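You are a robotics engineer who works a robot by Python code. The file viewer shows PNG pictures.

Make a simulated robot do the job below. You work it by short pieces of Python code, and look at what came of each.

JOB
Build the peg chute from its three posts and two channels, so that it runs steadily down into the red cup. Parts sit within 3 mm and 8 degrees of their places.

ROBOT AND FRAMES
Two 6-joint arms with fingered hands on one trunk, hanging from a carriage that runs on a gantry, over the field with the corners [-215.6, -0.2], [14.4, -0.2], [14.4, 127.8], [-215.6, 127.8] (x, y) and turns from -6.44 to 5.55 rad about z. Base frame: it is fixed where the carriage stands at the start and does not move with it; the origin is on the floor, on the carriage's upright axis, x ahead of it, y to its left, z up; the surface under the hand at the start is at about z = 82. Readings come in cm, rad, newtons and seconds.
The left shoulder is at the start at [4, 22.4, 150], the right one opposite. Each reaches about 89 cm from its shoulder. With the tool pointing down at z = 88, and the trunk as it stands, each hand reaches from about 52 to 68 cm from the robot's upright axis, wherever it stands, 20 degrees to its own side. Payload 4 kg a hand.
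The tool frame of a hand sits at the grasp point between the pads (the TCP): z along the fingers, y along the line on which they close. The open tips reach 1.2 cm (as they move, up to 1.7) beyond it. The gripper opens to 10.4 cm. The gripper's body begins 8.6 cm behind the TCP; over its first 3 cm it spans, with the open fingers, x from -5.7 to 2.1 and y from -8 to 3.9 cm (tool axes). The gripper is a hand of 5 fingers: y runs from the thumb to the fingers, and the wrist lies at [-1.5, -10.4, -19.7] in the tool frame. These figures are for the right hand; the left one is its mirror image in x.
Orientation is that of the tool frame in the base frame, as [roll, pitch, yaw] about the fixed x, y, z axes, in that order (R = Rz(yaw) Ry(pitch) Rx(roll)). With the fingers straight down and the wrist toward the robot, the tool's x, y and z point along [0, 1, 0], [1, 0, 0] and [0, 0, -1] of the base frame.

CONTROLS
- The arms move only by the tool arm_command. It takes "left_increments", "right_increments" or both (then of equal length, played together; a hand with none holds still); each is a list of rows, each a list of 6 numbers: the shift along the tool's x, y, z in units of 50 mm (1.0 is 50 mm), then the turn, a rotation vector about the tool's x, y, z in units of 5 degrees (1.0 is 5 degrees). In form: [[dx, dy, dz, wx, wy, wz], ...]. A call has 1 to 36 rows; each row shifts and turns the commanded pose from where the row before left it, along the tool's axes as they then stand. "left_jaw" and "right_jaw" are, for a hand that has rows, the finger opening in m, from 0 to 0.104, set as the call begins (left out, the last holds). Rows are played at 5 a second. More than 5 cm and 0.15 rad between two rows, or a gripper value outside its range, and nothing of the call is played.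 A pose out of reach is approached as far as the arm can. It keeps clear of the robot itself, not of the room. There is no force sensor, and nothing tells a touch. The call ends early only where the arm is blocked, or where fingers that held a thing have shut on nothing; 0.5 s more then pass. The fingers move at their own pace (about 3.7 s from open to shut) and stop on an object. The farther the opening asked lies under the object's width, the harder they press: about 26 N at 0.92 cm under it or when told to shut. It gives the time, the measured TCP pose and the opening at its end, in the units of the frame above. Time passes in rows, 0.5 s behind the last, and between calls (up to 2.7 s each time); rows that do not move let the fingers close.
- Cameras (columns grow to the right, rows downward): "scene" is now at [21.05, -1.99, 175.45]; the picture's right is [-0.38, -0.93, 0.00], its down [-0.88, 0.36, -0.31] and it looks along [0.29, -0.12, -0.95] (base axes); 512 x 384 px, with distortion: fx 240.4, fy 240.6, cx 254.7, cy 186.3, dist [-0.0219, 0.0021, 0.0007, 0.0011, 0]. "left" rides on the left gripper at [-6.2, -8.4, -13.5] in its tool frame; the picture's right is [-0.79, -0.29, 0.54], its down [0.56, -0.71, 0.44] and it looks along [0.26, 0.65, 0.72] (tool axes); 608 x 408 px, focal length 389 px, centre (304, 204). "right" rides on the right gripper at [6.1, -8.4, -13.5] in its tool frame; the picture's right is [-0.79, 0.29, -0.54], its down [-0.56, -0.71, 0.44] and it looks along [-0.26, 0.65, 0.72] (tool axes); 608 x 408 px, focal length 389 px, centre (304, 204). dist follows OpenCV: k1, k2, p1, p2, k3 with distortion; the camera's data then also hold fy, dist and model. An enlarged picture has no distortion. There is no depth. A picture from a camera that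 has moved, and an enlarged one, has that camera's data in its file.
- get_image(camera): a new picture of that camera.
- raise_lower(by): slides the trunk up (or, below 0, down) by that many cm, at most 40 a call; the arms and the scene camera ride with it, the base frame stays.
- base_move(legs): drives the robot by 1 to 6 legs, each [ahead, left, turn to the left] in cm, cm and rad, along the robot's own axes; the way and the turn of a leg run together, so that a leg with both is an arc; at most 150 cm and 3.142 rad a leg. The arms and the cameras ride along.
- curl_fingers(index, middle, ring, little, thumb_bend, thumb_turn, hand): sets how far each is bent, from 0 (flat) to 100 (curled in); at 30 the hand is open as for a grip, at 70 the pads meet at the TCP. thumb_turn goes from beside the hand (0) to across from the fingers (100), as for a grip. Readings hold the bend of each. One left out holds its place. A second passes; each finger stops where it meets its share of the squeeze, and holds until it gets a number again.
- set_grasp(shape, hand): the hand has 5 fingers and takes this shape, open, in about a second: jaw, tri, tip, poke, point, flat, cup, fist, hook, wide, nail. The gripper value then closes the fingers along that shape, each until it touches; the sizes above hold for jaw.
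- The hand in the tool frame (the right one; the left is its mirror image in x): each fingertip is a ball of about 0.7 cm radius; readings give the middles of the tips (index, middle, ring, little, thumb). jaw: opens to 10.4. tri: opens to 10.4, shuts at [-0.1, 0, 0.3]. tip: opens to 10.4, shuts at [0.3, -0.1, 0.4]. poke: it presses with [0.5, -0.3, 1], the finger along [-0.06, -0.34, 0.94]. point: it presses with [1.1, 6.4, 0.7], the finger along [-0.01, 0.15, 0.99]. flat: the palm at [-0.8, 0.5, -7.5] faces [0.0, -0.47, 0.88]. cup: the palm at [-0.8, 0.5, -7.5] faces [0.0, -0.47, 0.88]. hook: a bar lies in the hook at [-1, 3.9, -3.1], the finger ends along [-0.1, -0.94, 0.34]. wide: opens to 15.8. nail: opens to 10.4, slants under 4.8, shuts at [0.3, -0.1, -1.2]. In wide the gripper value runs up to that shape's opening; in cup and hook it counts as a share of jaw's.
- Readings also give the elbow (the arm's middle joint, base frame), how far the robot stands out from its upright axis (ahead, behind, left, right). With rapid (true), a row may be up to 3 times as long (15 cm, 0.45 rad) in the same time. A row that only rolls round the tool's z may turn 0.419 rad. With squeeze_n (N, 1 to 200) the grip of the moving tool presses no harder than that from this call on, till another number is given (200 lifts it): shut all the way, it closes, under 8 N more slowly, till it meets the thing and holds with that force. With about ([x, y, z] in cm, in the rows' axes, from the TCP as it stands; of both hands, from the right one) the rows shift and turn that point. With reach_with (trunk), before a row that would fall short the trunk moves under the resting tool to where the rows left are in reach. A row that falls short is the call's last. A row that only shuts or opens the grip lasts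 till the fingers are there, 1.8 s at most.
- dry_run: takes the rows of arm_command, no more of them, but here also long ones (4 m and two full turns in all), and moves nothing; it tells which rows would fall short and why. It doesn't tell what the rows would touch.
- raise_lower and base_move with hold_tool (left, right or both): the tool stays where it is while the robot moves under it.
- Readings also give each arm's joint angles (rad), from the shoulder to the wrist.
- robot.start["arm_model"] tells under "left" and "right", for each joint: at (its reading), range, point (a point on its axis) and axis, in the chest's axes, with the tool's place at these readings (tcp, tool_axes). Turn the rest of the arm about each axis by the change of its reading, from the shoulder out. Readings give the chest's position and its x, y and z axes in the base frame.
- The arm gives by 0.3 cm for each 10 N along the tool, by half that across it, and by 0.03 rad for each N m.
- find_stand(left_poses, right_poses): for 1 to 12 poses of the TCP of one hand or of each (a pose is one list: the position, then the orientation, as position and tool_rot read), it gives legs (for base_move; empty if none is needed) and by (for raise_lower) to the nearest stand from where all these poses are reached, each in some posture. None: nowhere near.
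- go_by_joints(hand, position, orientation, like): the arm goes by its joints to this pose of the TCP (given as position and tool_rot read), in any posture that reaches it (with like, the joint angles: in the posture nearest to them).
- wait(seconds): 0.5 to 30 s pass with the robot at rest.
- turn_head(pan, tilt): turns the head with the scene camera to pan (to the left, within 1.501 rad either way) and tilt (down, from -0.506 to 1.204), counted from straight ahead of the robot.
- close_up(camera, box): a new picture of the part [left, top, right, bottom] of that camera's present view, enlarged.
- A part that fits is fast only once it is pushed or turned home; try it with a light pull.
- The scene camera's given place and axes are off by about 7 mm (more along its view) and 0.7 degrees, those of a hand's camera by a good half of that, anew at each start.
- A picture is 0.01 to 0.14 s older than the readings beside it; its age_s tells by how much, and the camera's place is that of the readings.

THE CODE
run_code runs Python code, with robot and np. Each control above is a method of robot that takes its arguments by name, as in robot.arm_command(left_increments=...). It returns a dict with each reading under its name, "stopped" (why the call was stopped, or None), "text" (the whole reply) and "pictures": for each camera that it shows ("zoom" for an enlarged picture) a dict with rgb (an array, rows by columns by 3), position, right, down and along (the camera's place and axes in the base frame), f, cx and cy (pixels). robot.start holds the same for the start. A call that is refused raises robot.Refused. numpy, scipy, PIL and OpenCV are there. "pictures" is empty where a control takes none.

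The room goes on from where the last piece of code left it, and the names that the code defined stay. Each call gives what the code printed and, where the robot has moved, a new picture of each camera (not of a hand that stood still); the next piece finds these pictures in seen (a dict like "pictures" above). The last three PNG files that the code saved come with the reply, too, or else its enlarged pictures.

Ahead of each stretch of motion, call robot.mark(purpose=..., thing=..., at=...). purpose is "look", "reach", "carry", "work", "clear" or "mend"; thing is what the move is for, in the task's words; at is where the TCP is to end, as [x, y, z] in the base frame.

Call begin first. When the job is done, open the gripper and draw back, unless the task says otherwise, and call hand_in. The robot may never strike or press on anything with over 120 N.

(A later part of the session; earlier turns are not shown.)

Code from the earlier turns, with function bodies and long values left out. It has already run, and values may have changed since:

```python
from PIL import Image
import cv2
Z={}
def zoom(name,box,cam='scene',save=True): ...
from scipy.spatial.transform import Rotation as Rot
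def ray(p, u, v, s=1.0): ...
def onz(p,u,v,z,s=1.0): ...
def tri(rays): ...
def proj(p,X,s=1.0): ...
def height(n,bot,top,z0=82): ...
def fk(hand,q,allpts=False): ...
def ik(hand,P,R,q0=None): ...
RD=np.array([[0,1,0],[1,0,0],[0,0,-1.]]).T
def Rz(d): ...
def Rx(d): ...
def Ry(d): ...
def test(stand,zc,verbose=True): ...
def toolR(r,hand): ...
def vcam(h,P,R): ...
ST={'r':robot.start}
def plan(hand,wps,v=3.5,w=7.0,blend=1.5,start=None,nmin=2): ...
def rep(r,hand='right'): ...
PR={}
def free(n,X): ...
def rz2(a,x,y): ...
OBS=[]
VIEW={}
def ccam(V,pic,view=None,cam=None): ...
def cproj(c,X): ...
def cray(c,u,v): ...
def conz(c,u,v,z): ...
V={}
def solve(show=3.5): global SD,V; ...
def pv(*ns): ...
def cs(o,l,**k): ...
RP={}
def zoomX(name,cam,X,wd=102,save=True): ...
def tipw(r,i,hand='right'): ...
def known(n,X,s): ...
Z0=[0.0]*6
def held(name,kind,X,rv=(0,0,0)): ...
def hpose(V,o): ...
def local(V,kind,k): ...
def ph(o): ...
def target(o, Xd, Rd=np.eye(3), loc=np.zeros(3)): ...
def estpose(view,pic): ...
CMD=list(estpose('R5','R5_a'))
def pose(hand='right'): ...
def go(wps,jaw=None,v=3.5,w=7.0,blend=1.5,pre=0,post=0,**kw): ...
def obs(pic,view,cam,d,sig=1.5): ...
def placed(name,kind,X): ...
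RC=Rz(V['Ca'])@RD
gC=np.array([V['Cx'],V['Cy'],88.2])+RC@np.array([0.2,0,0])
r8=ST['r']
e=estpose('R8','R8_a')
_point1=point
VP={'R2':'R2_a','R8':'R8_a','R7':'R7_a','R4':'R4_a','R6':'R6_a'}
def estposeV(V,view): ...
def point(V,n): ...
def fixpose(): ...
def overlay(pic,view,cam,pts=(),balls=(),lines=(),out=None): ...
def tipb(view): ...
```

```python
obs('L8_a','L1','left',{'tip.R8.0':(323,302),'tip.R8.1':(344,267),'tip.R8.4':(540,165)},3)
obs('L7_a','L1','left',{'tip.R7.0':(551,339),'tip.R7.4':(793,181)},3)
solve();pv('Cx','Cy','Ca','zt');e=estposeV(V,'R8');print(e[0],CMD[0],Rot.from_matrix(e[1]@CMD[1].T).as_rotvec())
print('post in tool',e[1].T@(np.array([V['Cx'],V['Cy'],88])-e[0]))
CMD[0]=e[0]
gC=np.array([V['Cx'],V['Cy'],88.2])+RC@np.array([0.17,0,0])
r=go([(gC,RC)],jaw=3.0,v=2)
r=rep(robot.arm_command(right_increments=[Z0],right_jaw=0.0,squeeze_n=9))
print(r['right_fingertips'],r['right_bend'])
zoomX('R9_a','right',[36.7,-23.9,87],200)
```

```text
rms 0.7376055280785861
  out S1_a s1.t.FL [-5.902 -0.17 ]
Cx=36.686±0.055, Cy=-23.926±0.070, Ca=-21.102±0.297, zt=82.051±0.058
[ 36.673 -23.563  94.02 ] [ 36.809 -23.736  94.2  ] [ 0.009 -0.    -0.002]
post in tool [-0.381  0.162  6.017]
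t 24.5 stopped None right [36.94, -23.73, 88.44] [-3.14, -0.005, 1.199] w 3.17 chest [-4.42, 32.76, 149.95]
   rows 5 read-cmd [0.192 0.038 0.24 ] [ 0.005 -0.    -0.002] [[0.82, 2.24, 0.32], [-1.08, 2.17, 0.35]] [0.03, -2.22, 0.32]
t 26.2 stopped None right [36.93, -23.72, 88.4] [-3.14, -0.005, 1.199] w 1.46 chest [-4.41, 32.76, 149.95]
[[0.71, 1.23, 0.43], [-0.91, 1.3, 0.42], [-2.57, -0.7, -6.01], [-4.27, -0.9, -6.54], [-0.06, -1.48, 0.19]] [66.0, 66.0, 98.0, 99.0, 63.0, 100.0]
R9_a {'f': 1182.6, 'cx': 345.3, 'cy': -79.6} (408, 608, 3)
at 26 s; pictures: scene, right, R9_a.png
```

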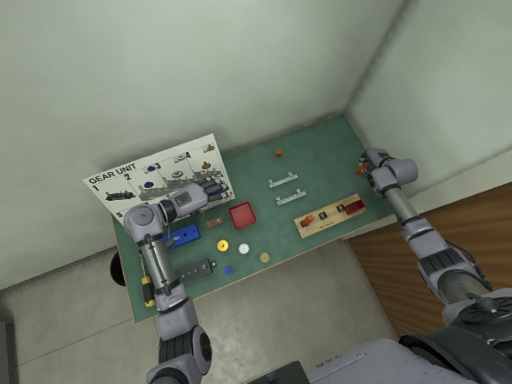

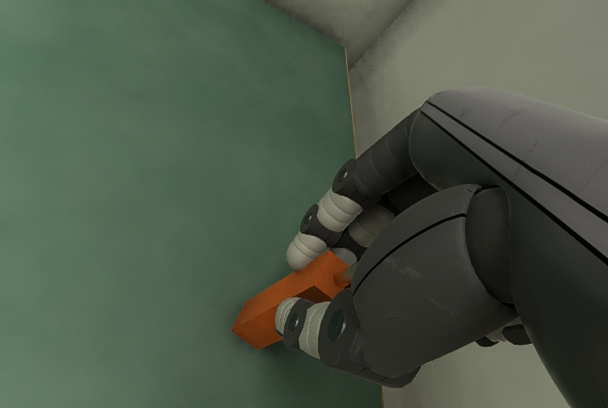

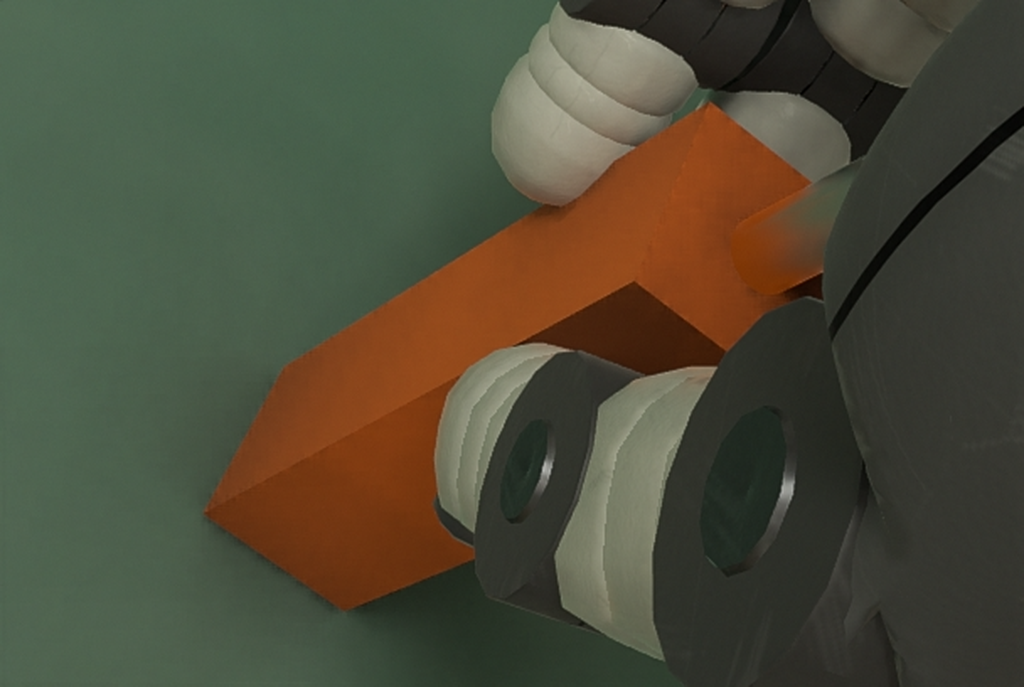

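```python
s2=point(V,'s2.t.c');print(s2)
robot.mark(purpose='carry',thing='middle post',at=[25.9,-1.0,89.1])
r=go([(gC+[-0.2,0.4,4.5],RC),([s2[0]+0.3,s2[1]-0.3,92.8],RD),([s2[0]+0.05,s2[1]+0.2,91.2],RD)],v=3,blend=1.0)
zoomX('R10_a','right',[25.9,-1.2,88.5],220)
zoomX('L10_a','left',[25.9,-1.2,89.5],170)
zoomX('S10_a','scene',[25.9,-1.2,88],40)
```

```text
[25.79  -1.182 84.279]
t 29.4 stopped None right [26.02, -1.07, 91.53] [-3.141, -0.008, 1.573] w 1.27 chest [-4.42, 32.77, 149.95]
   rows 13 read-cmd [ 0.18  -0.088  0.33 ] [0.008 0.001 0.002] [[0.71, 1.23, 0.43], [-1.01, 1.25, 0.37]] [0.01, -1.57, 0.32]
R10_a {'f': 1075.1, 'cx': 397.1, 'cy': -70.7} (408, 608, 3)
L10_a {'f': 1391.0, 'cx': -450.9, 'cy': 572.8} (408, 608, 3)
S10_a {'f': 3061.9, 'cx': -634.7, 'cy': -79.4} (384, 512, 3)
at 29 s; pictures: scene, right, R10_a.png, L10_a.png, S10_a.png
```

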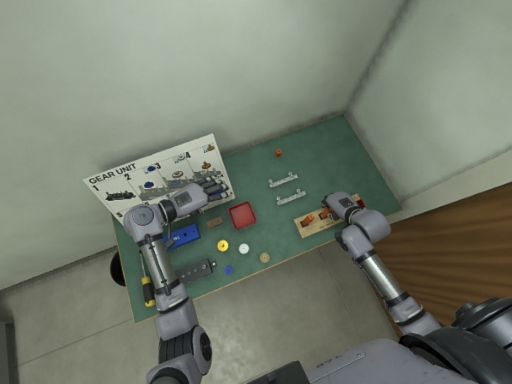

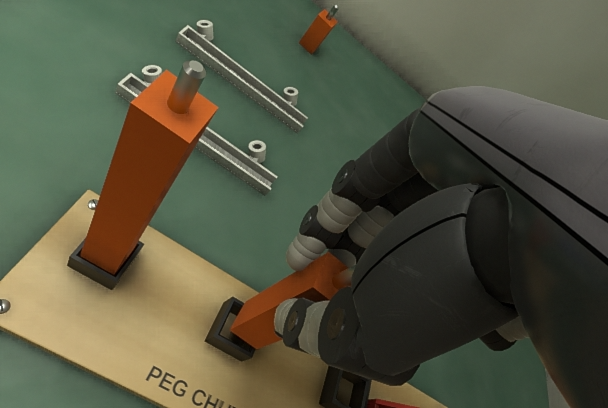

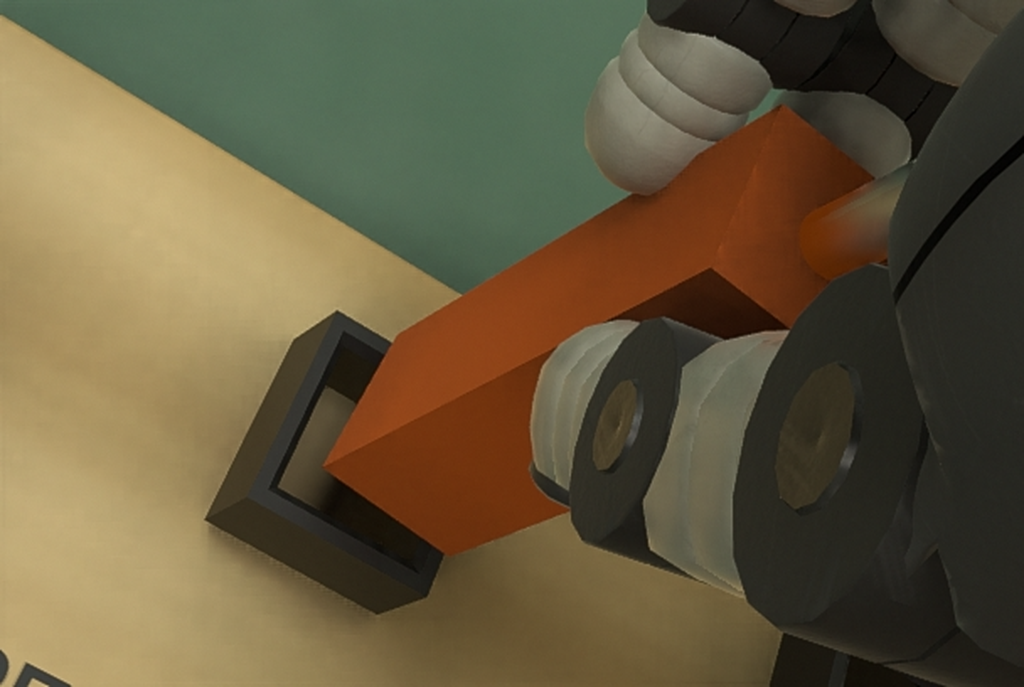

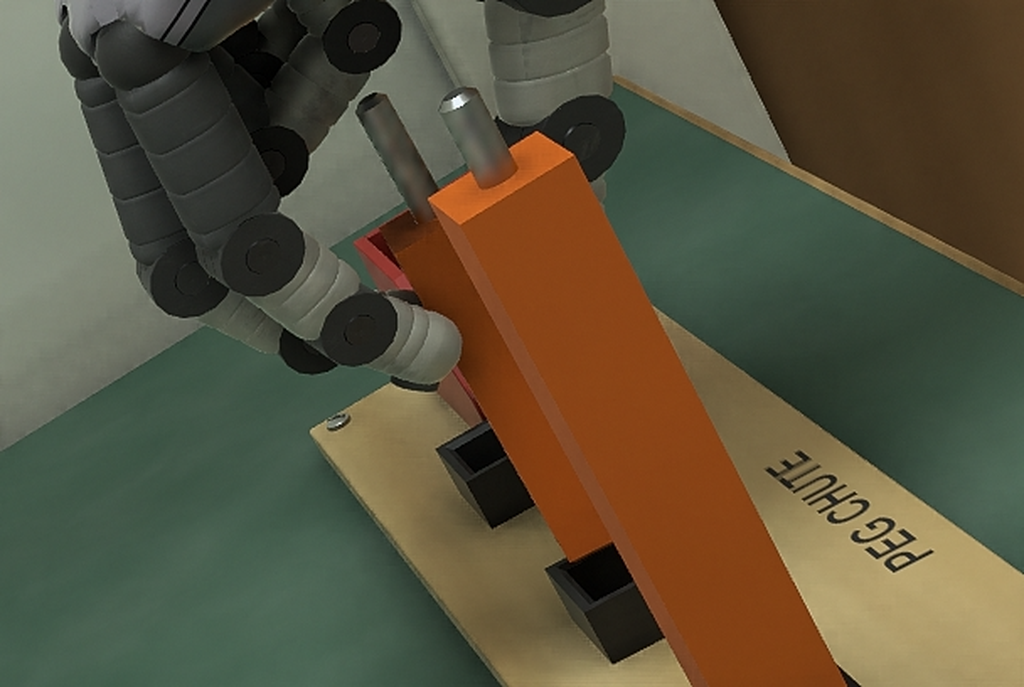

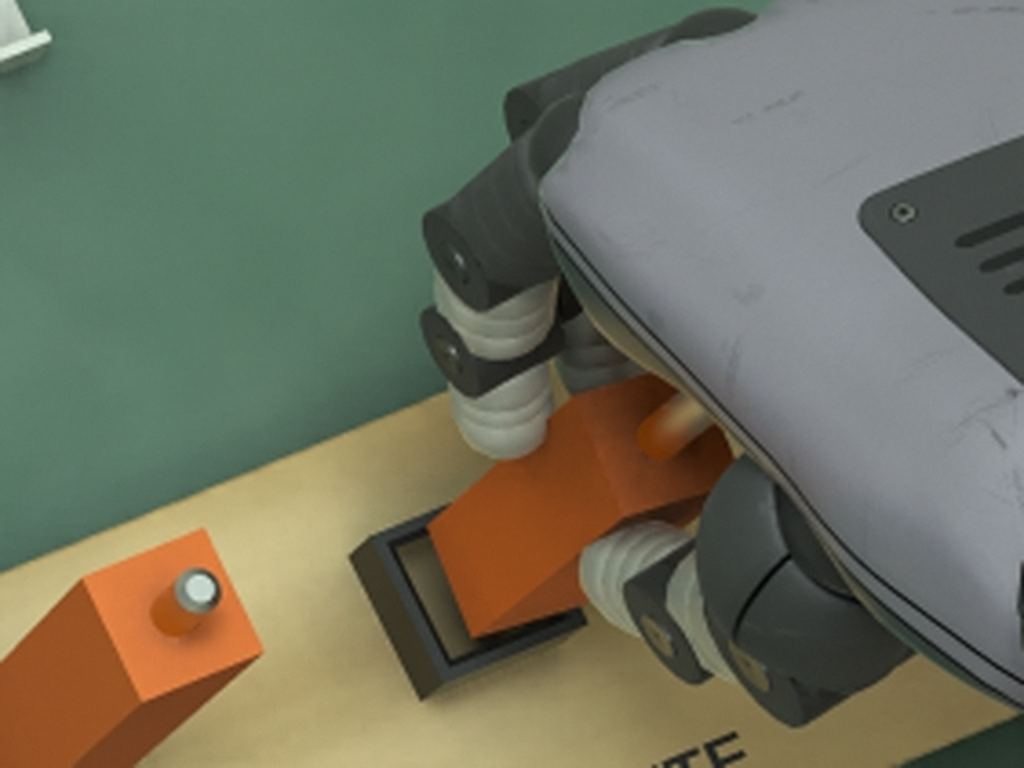

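```python
held('h10','C',[25.9,-1.2,85.2])
k=1024/608
Z['R10_f']=seen['right'];RP['R10_f']=ST['r'];VP['R10']='R10_a'
obs('R10_a','R10','right',{**cs('h10','t',FL=(782,104),NL=(711,268)),**cs('h10','b',FL=(397,335),NL=(324,467),NR=(448,558)),**cs('s2','t',FL=(338,310),NL=(247,497),NR=(427,595)),**cs('s2','b',NL=(205,519),NR=(378,614),FL=(295,339))})
obs('L10_a','L1','left',{**cs('h10','t',FL=(395,251),FR=(380,227)),**cs('h10','b',FL=(571,562)),'h10.pin':(369,99),**cs('s2','t',FR=(544,569),FL=(584,611)),**cs('s2','b',FL=(613,664)),**cs('PB','t',FL=(461,225),NL=(575,155),NR=(538,130),FR=(428,199))})
obs('S10_a','S1','scene',{**cs('h10','t',FL=(575,398),NL=(623,519)),**cs('h10','b',FL=(428,526),NL=(474,638)),**cs('s2','t',FL=(374,538),NR=(587,622)),**cs('s2','b',FL=(348,556),NL=(421,702)),**cs('PB','t',FL=(83,579),FR=(205,529),NR=(263,652),NL=(141,702))},3)
fixpose();solve();ph('h10');print(point(V,'s2.t.c'),point(V,'s2.t.c')-hpose(V,'h10')[0]);e=estposeV(V,'R10');print(e[0],CMD[0],Rot.from_matrix(e[1]@CMD[1].T).as_rotvec())
zoom('R10_w',[0,0,450,302],'right')
```

```text
rms 0.7374721780048172
  out S1_a s1.t.FL [-6.229 -0.545]
h10 pos [25.753 -1.331 85.178] rot [ 0.583  0.646 -5.346] ± [0.16  0.116 0.381]
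[25.791 -1.176 84.29 ] [ 0.038  0.155 -0.888]
[26.045 -1.109 91.467] [25.84  -0.982 91.2  ] [0.008 0.001 0.002]
R10_w {'f': 525.5, 'cx': 410.7, 'cy': 275.6} (408, 608, 3)
at 29 s; pictures: R10_w.png
```

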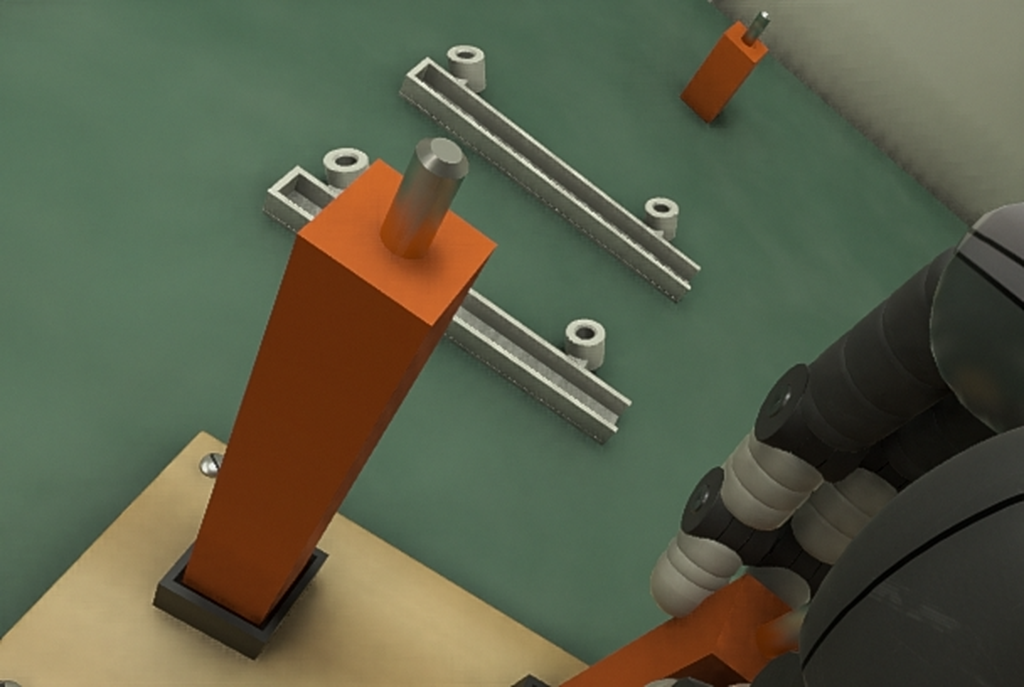

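```python
obs('R10_w','R10','right',{**cs('PB','t',FL=(379,159),FR=(497,245),NR=(431,324),NL=(298,233)),'PB.pin':(446,151),**cs('s1','t',FR=(329,555),NR=(263,645),NL=(160,585)),**cs('s1','b',NL=(152,604),NR=(254,660)),**cs('A','b',NL=(681,98),NR=(708,123)),'F.e1':(465,54),'F.e2':(661,207),'N.e1':(345,160),'N.e2':(585,332),**cs('F','t',FL=(428,58),FR=(700,268)),**cs('N','t',FR=(631,403))})
solve();ph('h10');ph('PB');CMD[:]=list(estposeV(V,'R10'))
s2=point(V,'s2.t.c');print(s2,CMD[0])
r=go([target('h10',s2+[0,0,0.25])],v=0.6,w=2.5)
zoomX('R11_a','right',[25.9,-1.2,88],220)
zoomX('L11_a','left',[25.9,-1.2,89.5],170)
zoomX('S11_a','scene',[25.9,-1.2,88],40)
```

```text
rms 0.7333760871580344
  out S1_a s1.t.FL [-6.149 -0.438]
h10 pos [25.767 -1.341 85.173] rot [ 0.6    0.548 -5.224] ± [0.132 0.108 0.365]
PB pos [25.84   6.782 82.976] rot [-0.014 -0.194 -0.021] ± [0.263 0.245 0.284]
[25.8   -1.181 84.298] [26.05  -1.119 91.447]
t 30.8 stopped None right [25.85, -0.78, 90.73] [3.132, 0.008, 1.661] w 1.27 chest [-4.42, 32.77, 149.95]
   rows 5 read-cmd [-0.149  0.091 -0.091] [-0.005 -0.    -0.004] [[0.71, 1.23, 0.43], [-1.01, 1.25, 0.37]] [0.01, -1.57, 0.32]
R11_a {'f': 1074.6, 'cx': 370.6, 'cy': -74.0} (408, 608, 3)
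L11_a {'f': 1391.0, 'cx': -450.5, 'cy': 572.8} (408, 608, 3)
S11_a {'f': 3061.9, 'cx': -634.7, 'cy': -78.3} (384, 512, 3)
at 31 s; pictures: scene, right, R11_a.png, L11_a.png, S11_a.png
```

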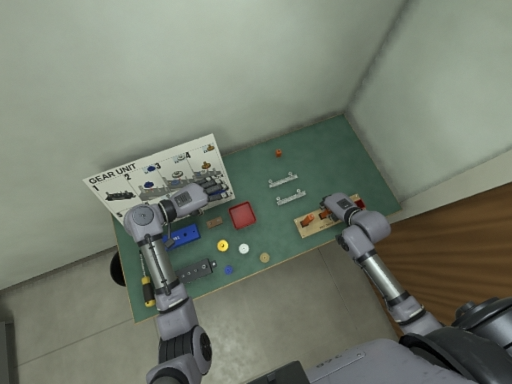

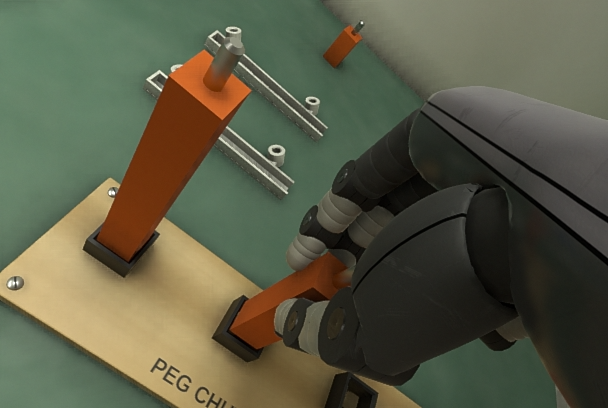

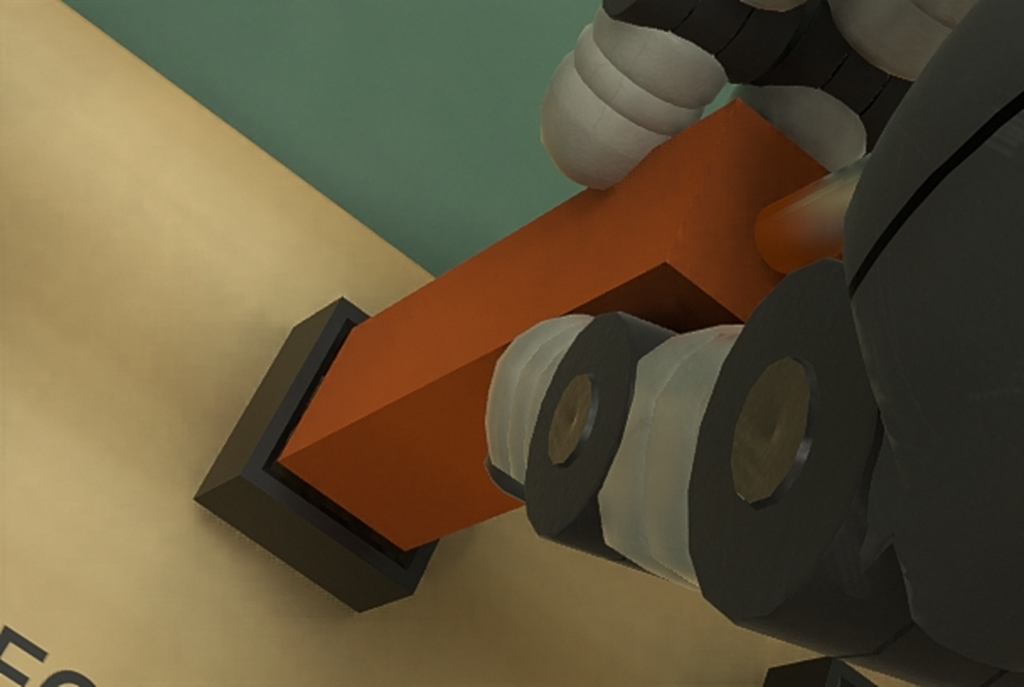

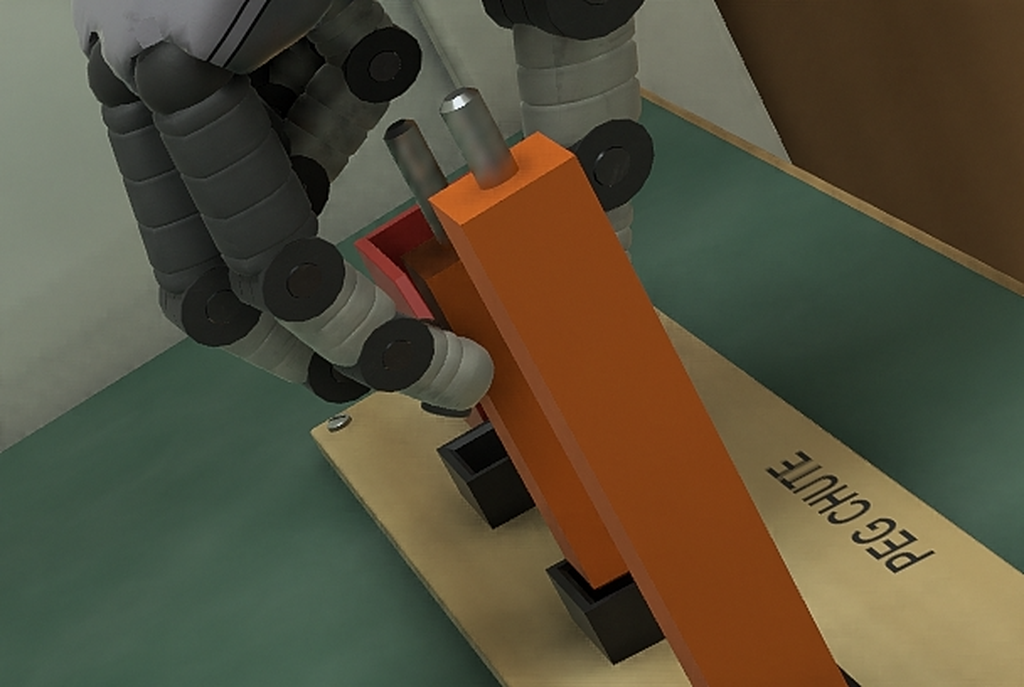

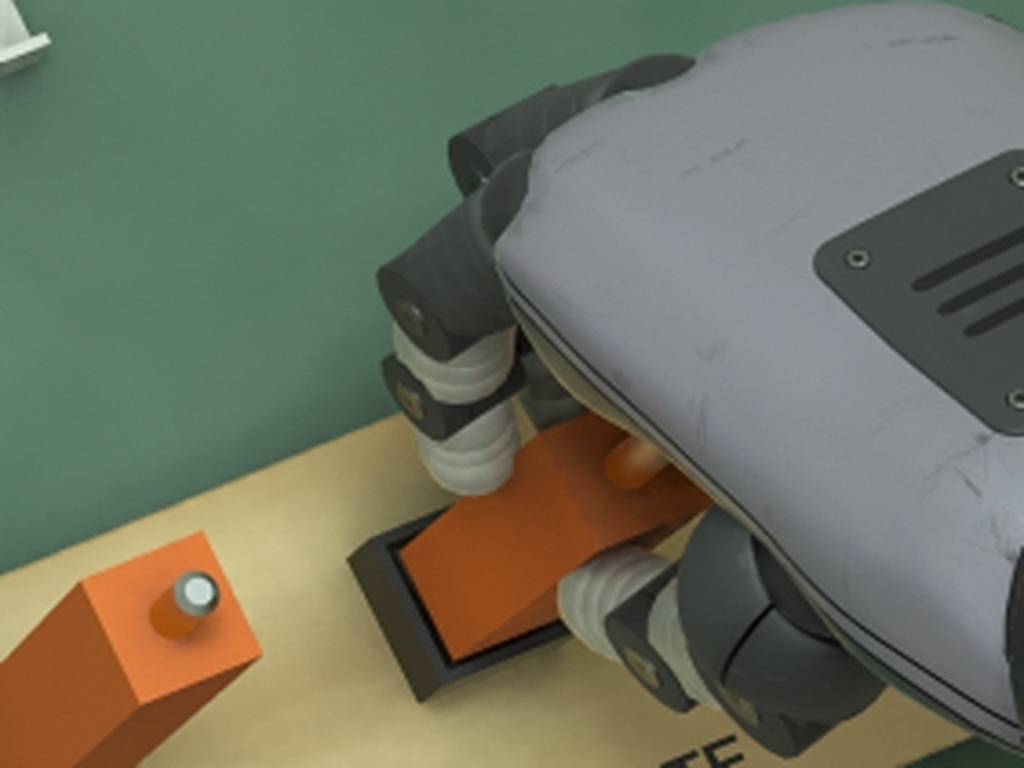

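```python
held('h11','C',[25.9,-1.2,84.6]);VP['R11']='R11_a'
obs('R11_a','R11','right',{**cs('h11','t',FL=(738,98),NL=(666,262)),**cs('h11','b',FL=(352,329),NL=(279,461),NR=(404,552)),**cs('s2','t',FL=(343,296),NL=(239,473),NR=(414,594)),**cs('s2','b',NL=(192,498),NR=(358,613),FL=(295,328))})
obs('L11_a','L1','left',{**cs('h11','t',FL=(424,279),FR=(403,255)),**cs('h11','b',FL=(594,589)),'h11.pin':(397,125)})
obs('S11_a','S1','scene',{**cs('h11','t',FL=(541,430)),**cs('h11','b',FL=(401,549),NL=(453,661))},3)
fixpose();solve();ph('h11');print(point(V,'s2.t.c'),point(V,'s2.t.c')-hpose(V,'h11')[0]);e=estposeV(V,'R11');print(e[0],CMD[0],Rot.from_matrix(e[1]@CMD[1].T).as_rotvec())
```

```text
rms 0.7345934432123993
  out S1_a s1.t.FL [-6.252 -0.556]
h11 pos [25.735 -1.096 84.544] rot [-0.146 -0.075 -0.65 ] ± [0.17  0.121 0.392]
[25.794 -1.171 84.292] [ 0.059 -0.075 -0.252]
[25.919 -0.905 90.773] [25.999 -0.871 90.821] [-0.006 -0.    -0.004]
at 31 s; pictures: none, as the robot has not moved
```

```python
CMD[:]=list(estposeV(V,'R11'))
robot.mark(purpose='work',thing='middle post pressed into the middle socket',at=[float(x) for x in CMD[0]+[0.06,-0.075,-1.72]])
r=go([(CMD[0]+[0.06,-0.075,-0.2],Rz(0.6)@CMD[1]),(CMD[0]+[0.06,-0.075,-1.72],None)],v=0.45,blend=0)
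zoomX('R12_a','right',[25.9,-1.2,87],220)
zoomX('L12_a','left',[25.9,-1.2,89.5],170)
s2=point(V,'s2.b.c')
overlay('L12_a','L1','left',pts=[s2+[0,0,V['Ch']+V['Cp']],s2+[.9,.9,V['Ch']],s2+[.9,-.9,V['Ch']]],out='L12_a.png')
```

```text
t 32.4 stopped None right [26.09, -0.83, 89.16] [3.131, 0.007, 1.669] w 1.27 chest [-4.42, 32.76, 149.96]
   rows 6 read-cmd [0.111 0.15  0.107] [ 0.002 -0.001 -0.003] [[0.71, 1.23, 0.43], [-1.01, 1.25, 0.37]] [0.09, -1.42, 0.3]
R12_a {'f': 1075.1, 'cx': 370.6, 'cy': -63.8} (408, 608, 3)
L12_a {'f': 1391.0, 'cx': -451.2, 'cy': 572.8} (408, 608, 3)
at 32 s; pictures: scene, right, R12_a.png, L12_a.png
```

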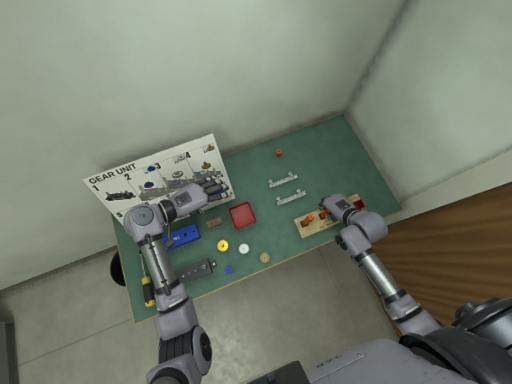

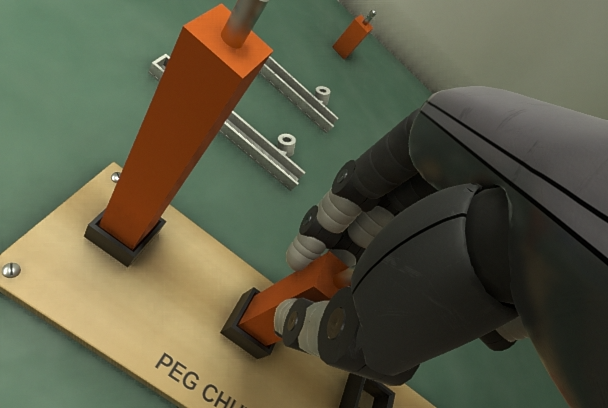

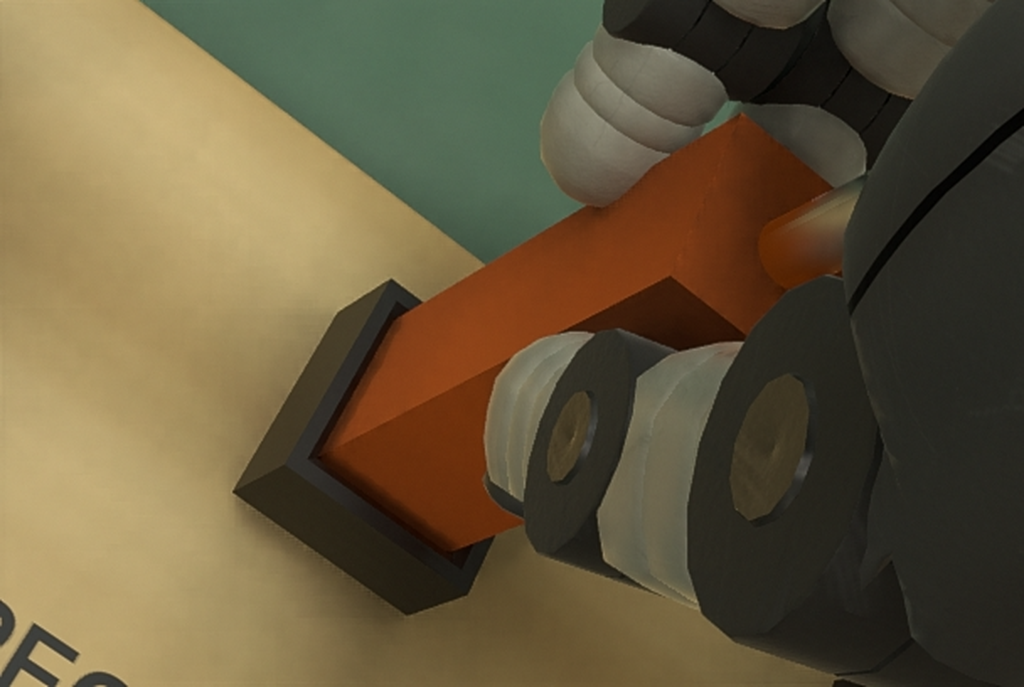

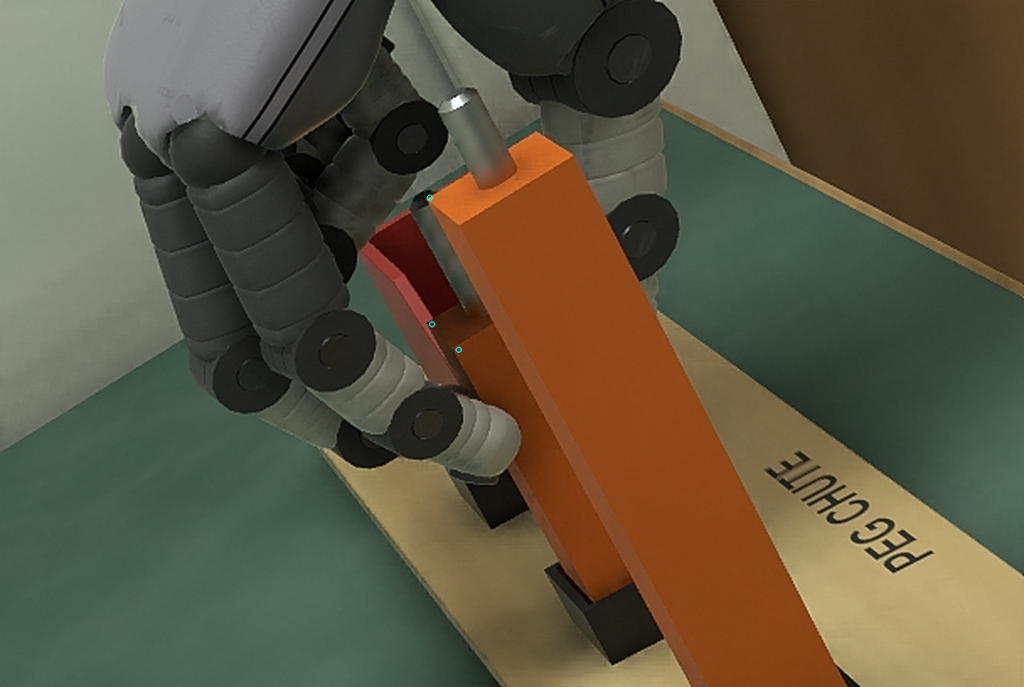

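```python
zoom('L12_f',[0,0,608,408],'left')
zoomX('S12_w','scene',[20,0,104],86)
p=Z['L12_f']
for X in ([15.6,-3,109],[30,0,113],[34.5,6,108],[34.5,6,102.8],[40,3,110],[46,4,110],[46,4,105]):print(X,proj(p,np.array(X,float)))
```

```text
L12_f {'f': 389.0, 'cx': 304.0, 'cy': 204.0} (408, 608, 3)
S12_w {'f': 1418.8, 'cx': -276.3, 'cy': 25.3} (384, 512, 3)
[15.6, -3, 109] [[ 528.806 -134.234]]
[30, 0, 113] [[375.981 -61.675]]
[34.5, 6, 108] [[365.584  18.394]]
[34.5, 6, 102.8] [[394.627  63.91 ]]
[40, 3, 110] [[311.675  33.699]]
[46, 4, 110] [[267.883  70.365]]
[46, 4, 105] [[295.819 106.63 ]]
at 32 s; pictures: L12_f.png, S12_w.png
```

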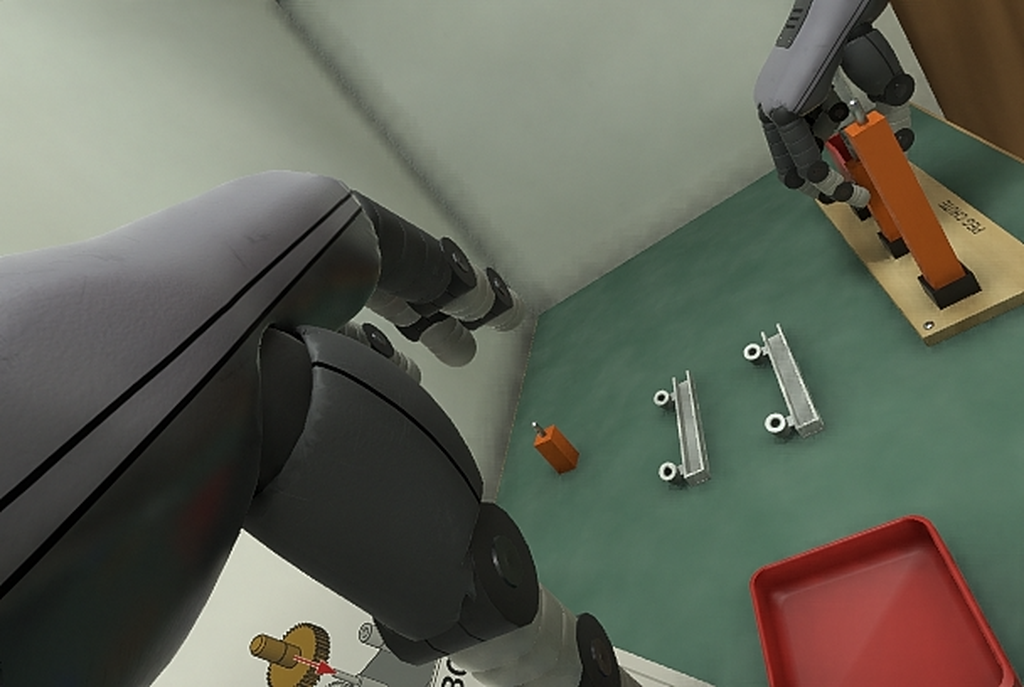

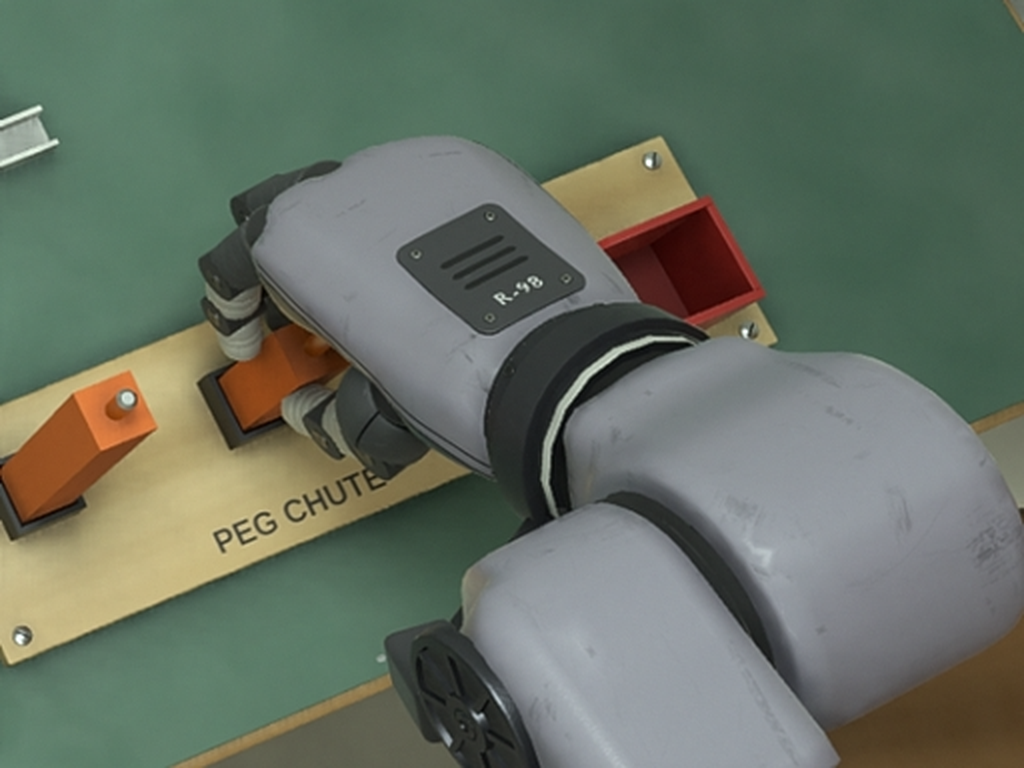

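```python
robot.mark(purpose='clear',thing='middle post',at=[26,-1,95.5])
r=rep(robot.arm_command(right_increments=[Z0],right_jaw=0.04))
RA=Rz(V['Aa'])@RD
gA=np.array([V['Ax'],V['Ay'],V['zt']+3.1])+RA@np.array([0.12,0,0]);print(gA)
robot.mark(purpose='reach',thing='short post',at=[float(x) for x in gA])
r=go([(CMD[0]+[0,0,7.5],None),([47,2.5,96],RA),(gA+[0,0,7],RA),(gA+[0,0,3.6],RA)],blend=1.2)
zoomX('R13_a','right',[56.7,4,85.5],200)
zoomX('L13_a','left',[56.7,4,86],102)
zoomX('L13_w','left',[48,4,104],260)
```

```text
t 34.1 stopped None right [26.03, -0.78, 88.98] [3.132, 0.007, 1.669] w 3.91 chest [-4.41, 32.76, 149.95]
[56.769  4.182 85.15 ]
t 37.6 stopped None right [56.75, 4.4, 88.78] [-3.14, -0.007, 1.452] w 3.93 chest [-4.42, 32.76, 149.95]
   rows 15 read-cmd [-0.019  0.218  0.03 ] [0.007 0.001 0.004] [[0.78, 2.67, 0.4], [-1.03, 2.72, 0.36]] [-0.02, -2.82, 0.38]
R13_a {'f': 1182.6, 'cx': 405.2, 'cy': -111.2} (408, 608, 3)
L13_a {'f': 2317.0, 'cx': 206.3, 'cy': -113.2} (408, 608, 3)
L13_w {'f': 909.5, 'cx': 341.6, 'cy': 392.8} (408, 608, 3)
at 38 s; pictures: scene, right, R13_a.png, L13_a.png, L13_w.png
```

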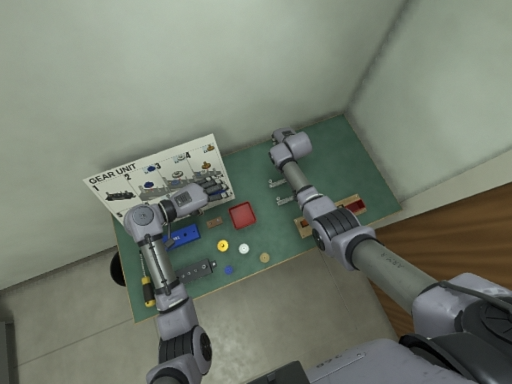

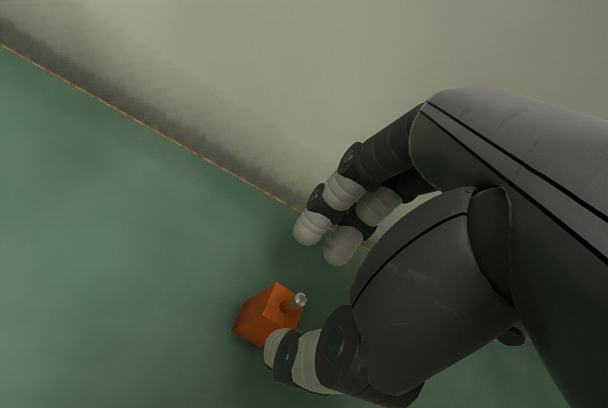

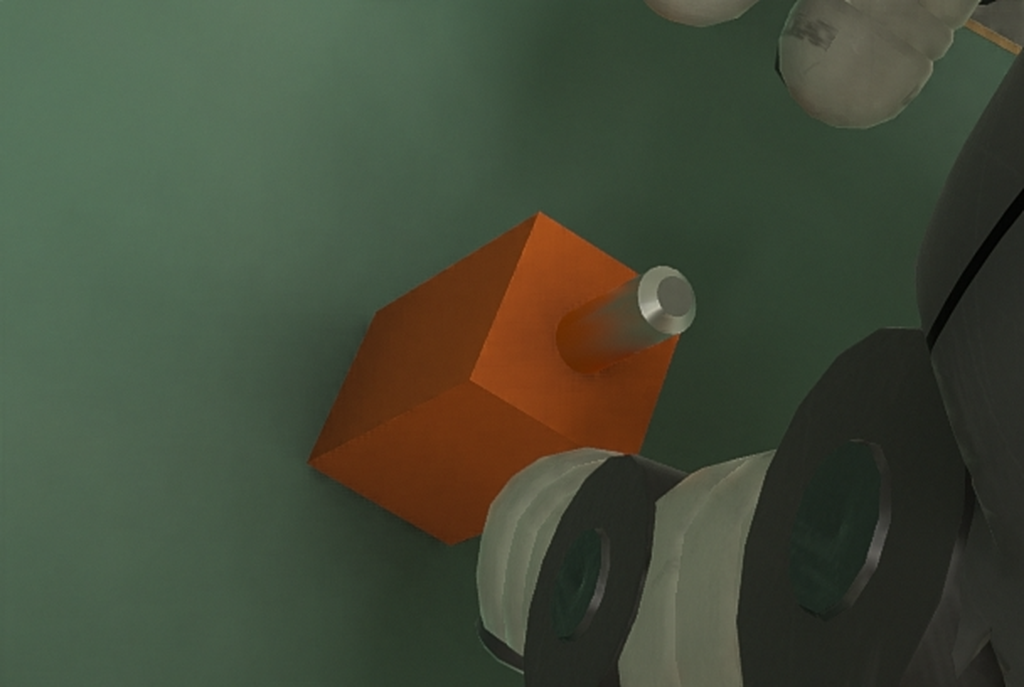

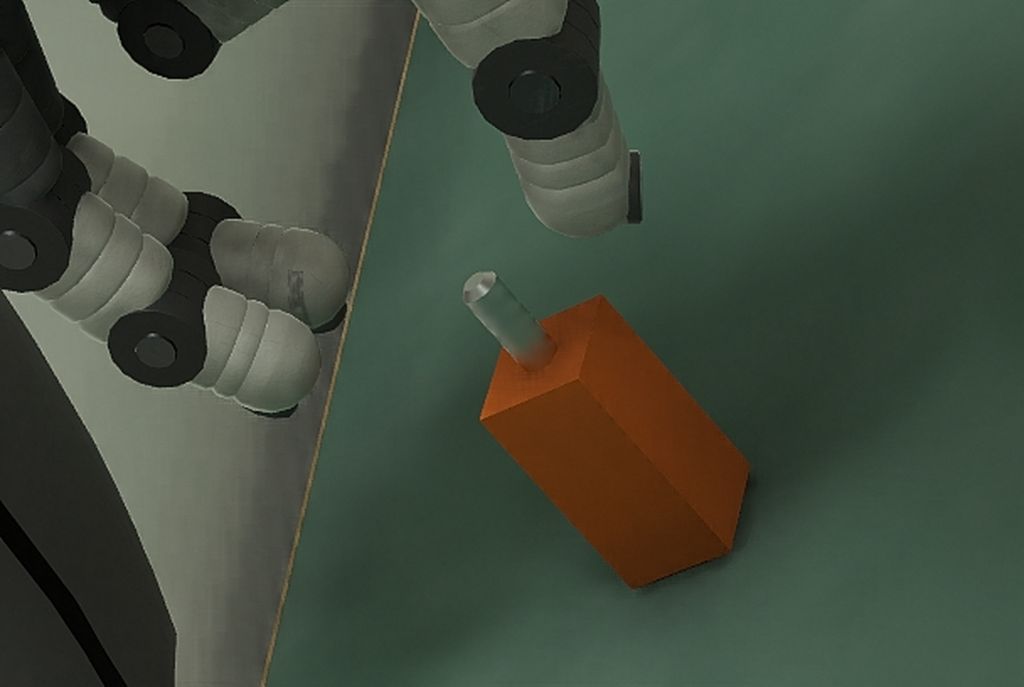

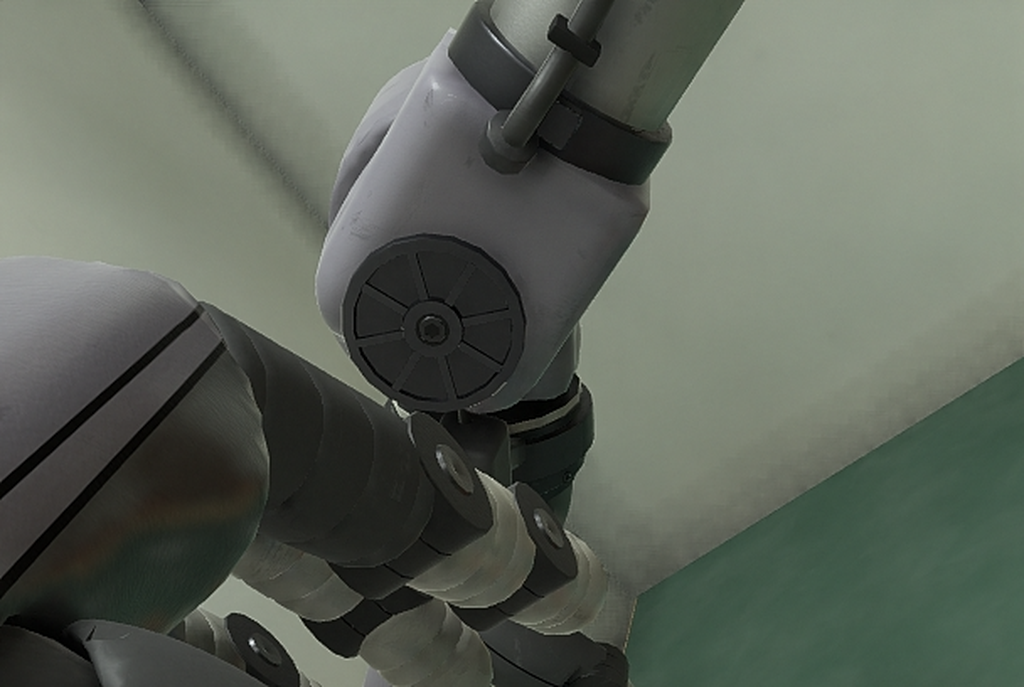

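```python
VP['R13']='R13_a'
obs('R13_a','R13','right',{**cs('A','t',FL=(540,211),NL=(470,379)),**cs('A','b',FL=(376,314),NL=(309,464),NR=(448,545)),'A.pin':(675,297)})
obs('L13_a','L1','left',{**cs('A','t',FL=(480,419),NL=(579,378),NR=(601,294)),**cs('A','b',FL=(634,589),NL=(731,550),NR=(750,464))})
obs('L13_a','L1','left',{'tip.R13.0':(270,362),'tip.R13.1':(299,278),'tip.R13.4':(580,178)},4)
fixpose();solve();pv('Ax','Ay','Aa','zt');e=estposeV(V,'R13');print(e[0],CMD[0],Rot.from_matrix(e[1]@CMD[1].T).as_rotvec())
print('post in tool',e[1].T@(np.array([V['Ax'],V['Ay'],85])-e[0]))
def axisdist(c,uv,W,a):
    o,d=cray(c,*uv);n=np.cross(d,a);n/=np.linalg.norm(n)
    t=np.linalg.lstsq(np.array([a,-d]).T,o-W,rcond=None)[0]
    return round(t[0],2),round(abs((o-W)@n),2)
W=e[0]+e[1]@np.array([-1.5,-10.43,-19.72]);a=e[1]@np.array([0,.602,.7985]);c=ccam(V,'L13_w','L1','left')
for uv in [(580,325),(580,350),(577,375),(590,392),(594,420),(586,458),(575,490),(566,525)]:print(uv,axisdist(c,uv,W,a))
r=RP['S12_w'];W=np.array(r['right_position'])+toolR(r,'right')@np.array([-1.5,-10.43,-19.72]);a=toolR(r,'right')@np.array([0,.602,.7985]);c=ccam(V,'S12_w','S1','scene')
for uv in [(645,305),(700,335),(740,338),(790,352),(495,480),(530,515),(850,355),(950,410),(1010,480)]:print(uv,axisdist(c,uv,W,a))
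```

```text
rms 0.767979429371067
  out S1_a s1.t.FL [-6.248 -0.538]
Ax=56.736±0.052, Ay=3.995±0.061, Aa=-7.032±0.238, zt=82.023±0.049
[56.722  4.46  88.708] [56.769  4.182 88.75 ] [0.008 0.    0.005]
post in tool [-0.491  0.073  3.704]
(580, 325) (np.float64(3.99), np.float64(2.94))
(580, 350) (np.float64(4.8), np.float64(2.92))
(577, 375) (np.float64(5.62), np.float64(2.8))
(590, 392) (np.float64(6.19), np.float64(3.18))
(594, 420) (np.float64(7.15), np.float64(3.28))
(586, 458) (np.float64(8.48), np.float64(2.99))
(575, 490) (np.float64(9.63), np.float64(2.6))
(566, 525) (np.float64(10.92), np.float64(2.26))
(645, 305) (np.float64(8.07), np.float64(3.02))
(700, 335) (np.float64(5.94), np.float64(2.98))
(740, 338) (np.float64(4.73), np.float64(3.36))
(790, 352) (np.float64(3.14), np.float64(3.6))
(495, 480) (np.float64(9.32), np.float64(2.92))
(530, 515) (np.float64(7.57), np.float64(3.2))
(850, 355) (np.float64(1.48), np.float64(4.17))
(950, 410) (np.float64(-1.71), np.float64(4.03))
(1010, 480) (np.float64(-3.93), np.float64(3.23))
at 38 s; pictures: none, as the robot has not moved
```

```python
CMD[:]=list(e)
gA=np.array([V['Ax'],V['Ay'],V['zt']+3.1])+RA@np.array([0.1,0.03,0]);print(gA)
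r=go([(gA,RA)],jaw=3.0,v=1.5)
r=rep(robot.arm_command(right_increments=[Z0],right_jaw=0.0,squeeze_n=9))
print(r['right_fingertips'],r['right_bend'])
zoomX('R14_a','right',[56.7,4,85],200)
zoomX('L14_a','left',[56.7,4,85],102)
```

```text
[56.778  4.091 85.123]
t 39.1 stopped None right [56.79, 4.09, 85.19] [3.135, 0.007, 1.444] w 3.08 chest [-4.41, 32.77, 149.95]
   rows 5 read-cmd [ 0.012 -0.001  0.067] [-0.008 -0.006 -0.004] [[0.76, 2.16, 0.45], [-0.99, 2.12, 0.52]] [-0.03, -2.32, 0.25]
t 41.3 stopped None right [56.88, 3.87, 84.94] [3.137, 0.005, 1.444] w 1.53 chest [-4.4, 32.76, 149.95]
[[0.72, 1.18, 0.41], [-0.97, 1.25, 0.36], [-2.67, -0.44, -6.48], [-4.27, -0.86, -7.02], [0.02, -1.57, 0.2]] [66.0, 66.0, 100.0, 100.0, 62.0, 100.0]
R14_a {'f': 1182.6, 'cx': 337.4, 'cy': -38.0} (408, 608, 3)
L14_a {'f': 2318.8, 'cx': 180.0, 'cy': -141.7} (408, 608, 3)
at 41 s; pictures: scene, right, R14_a.png, L14_a.png
```

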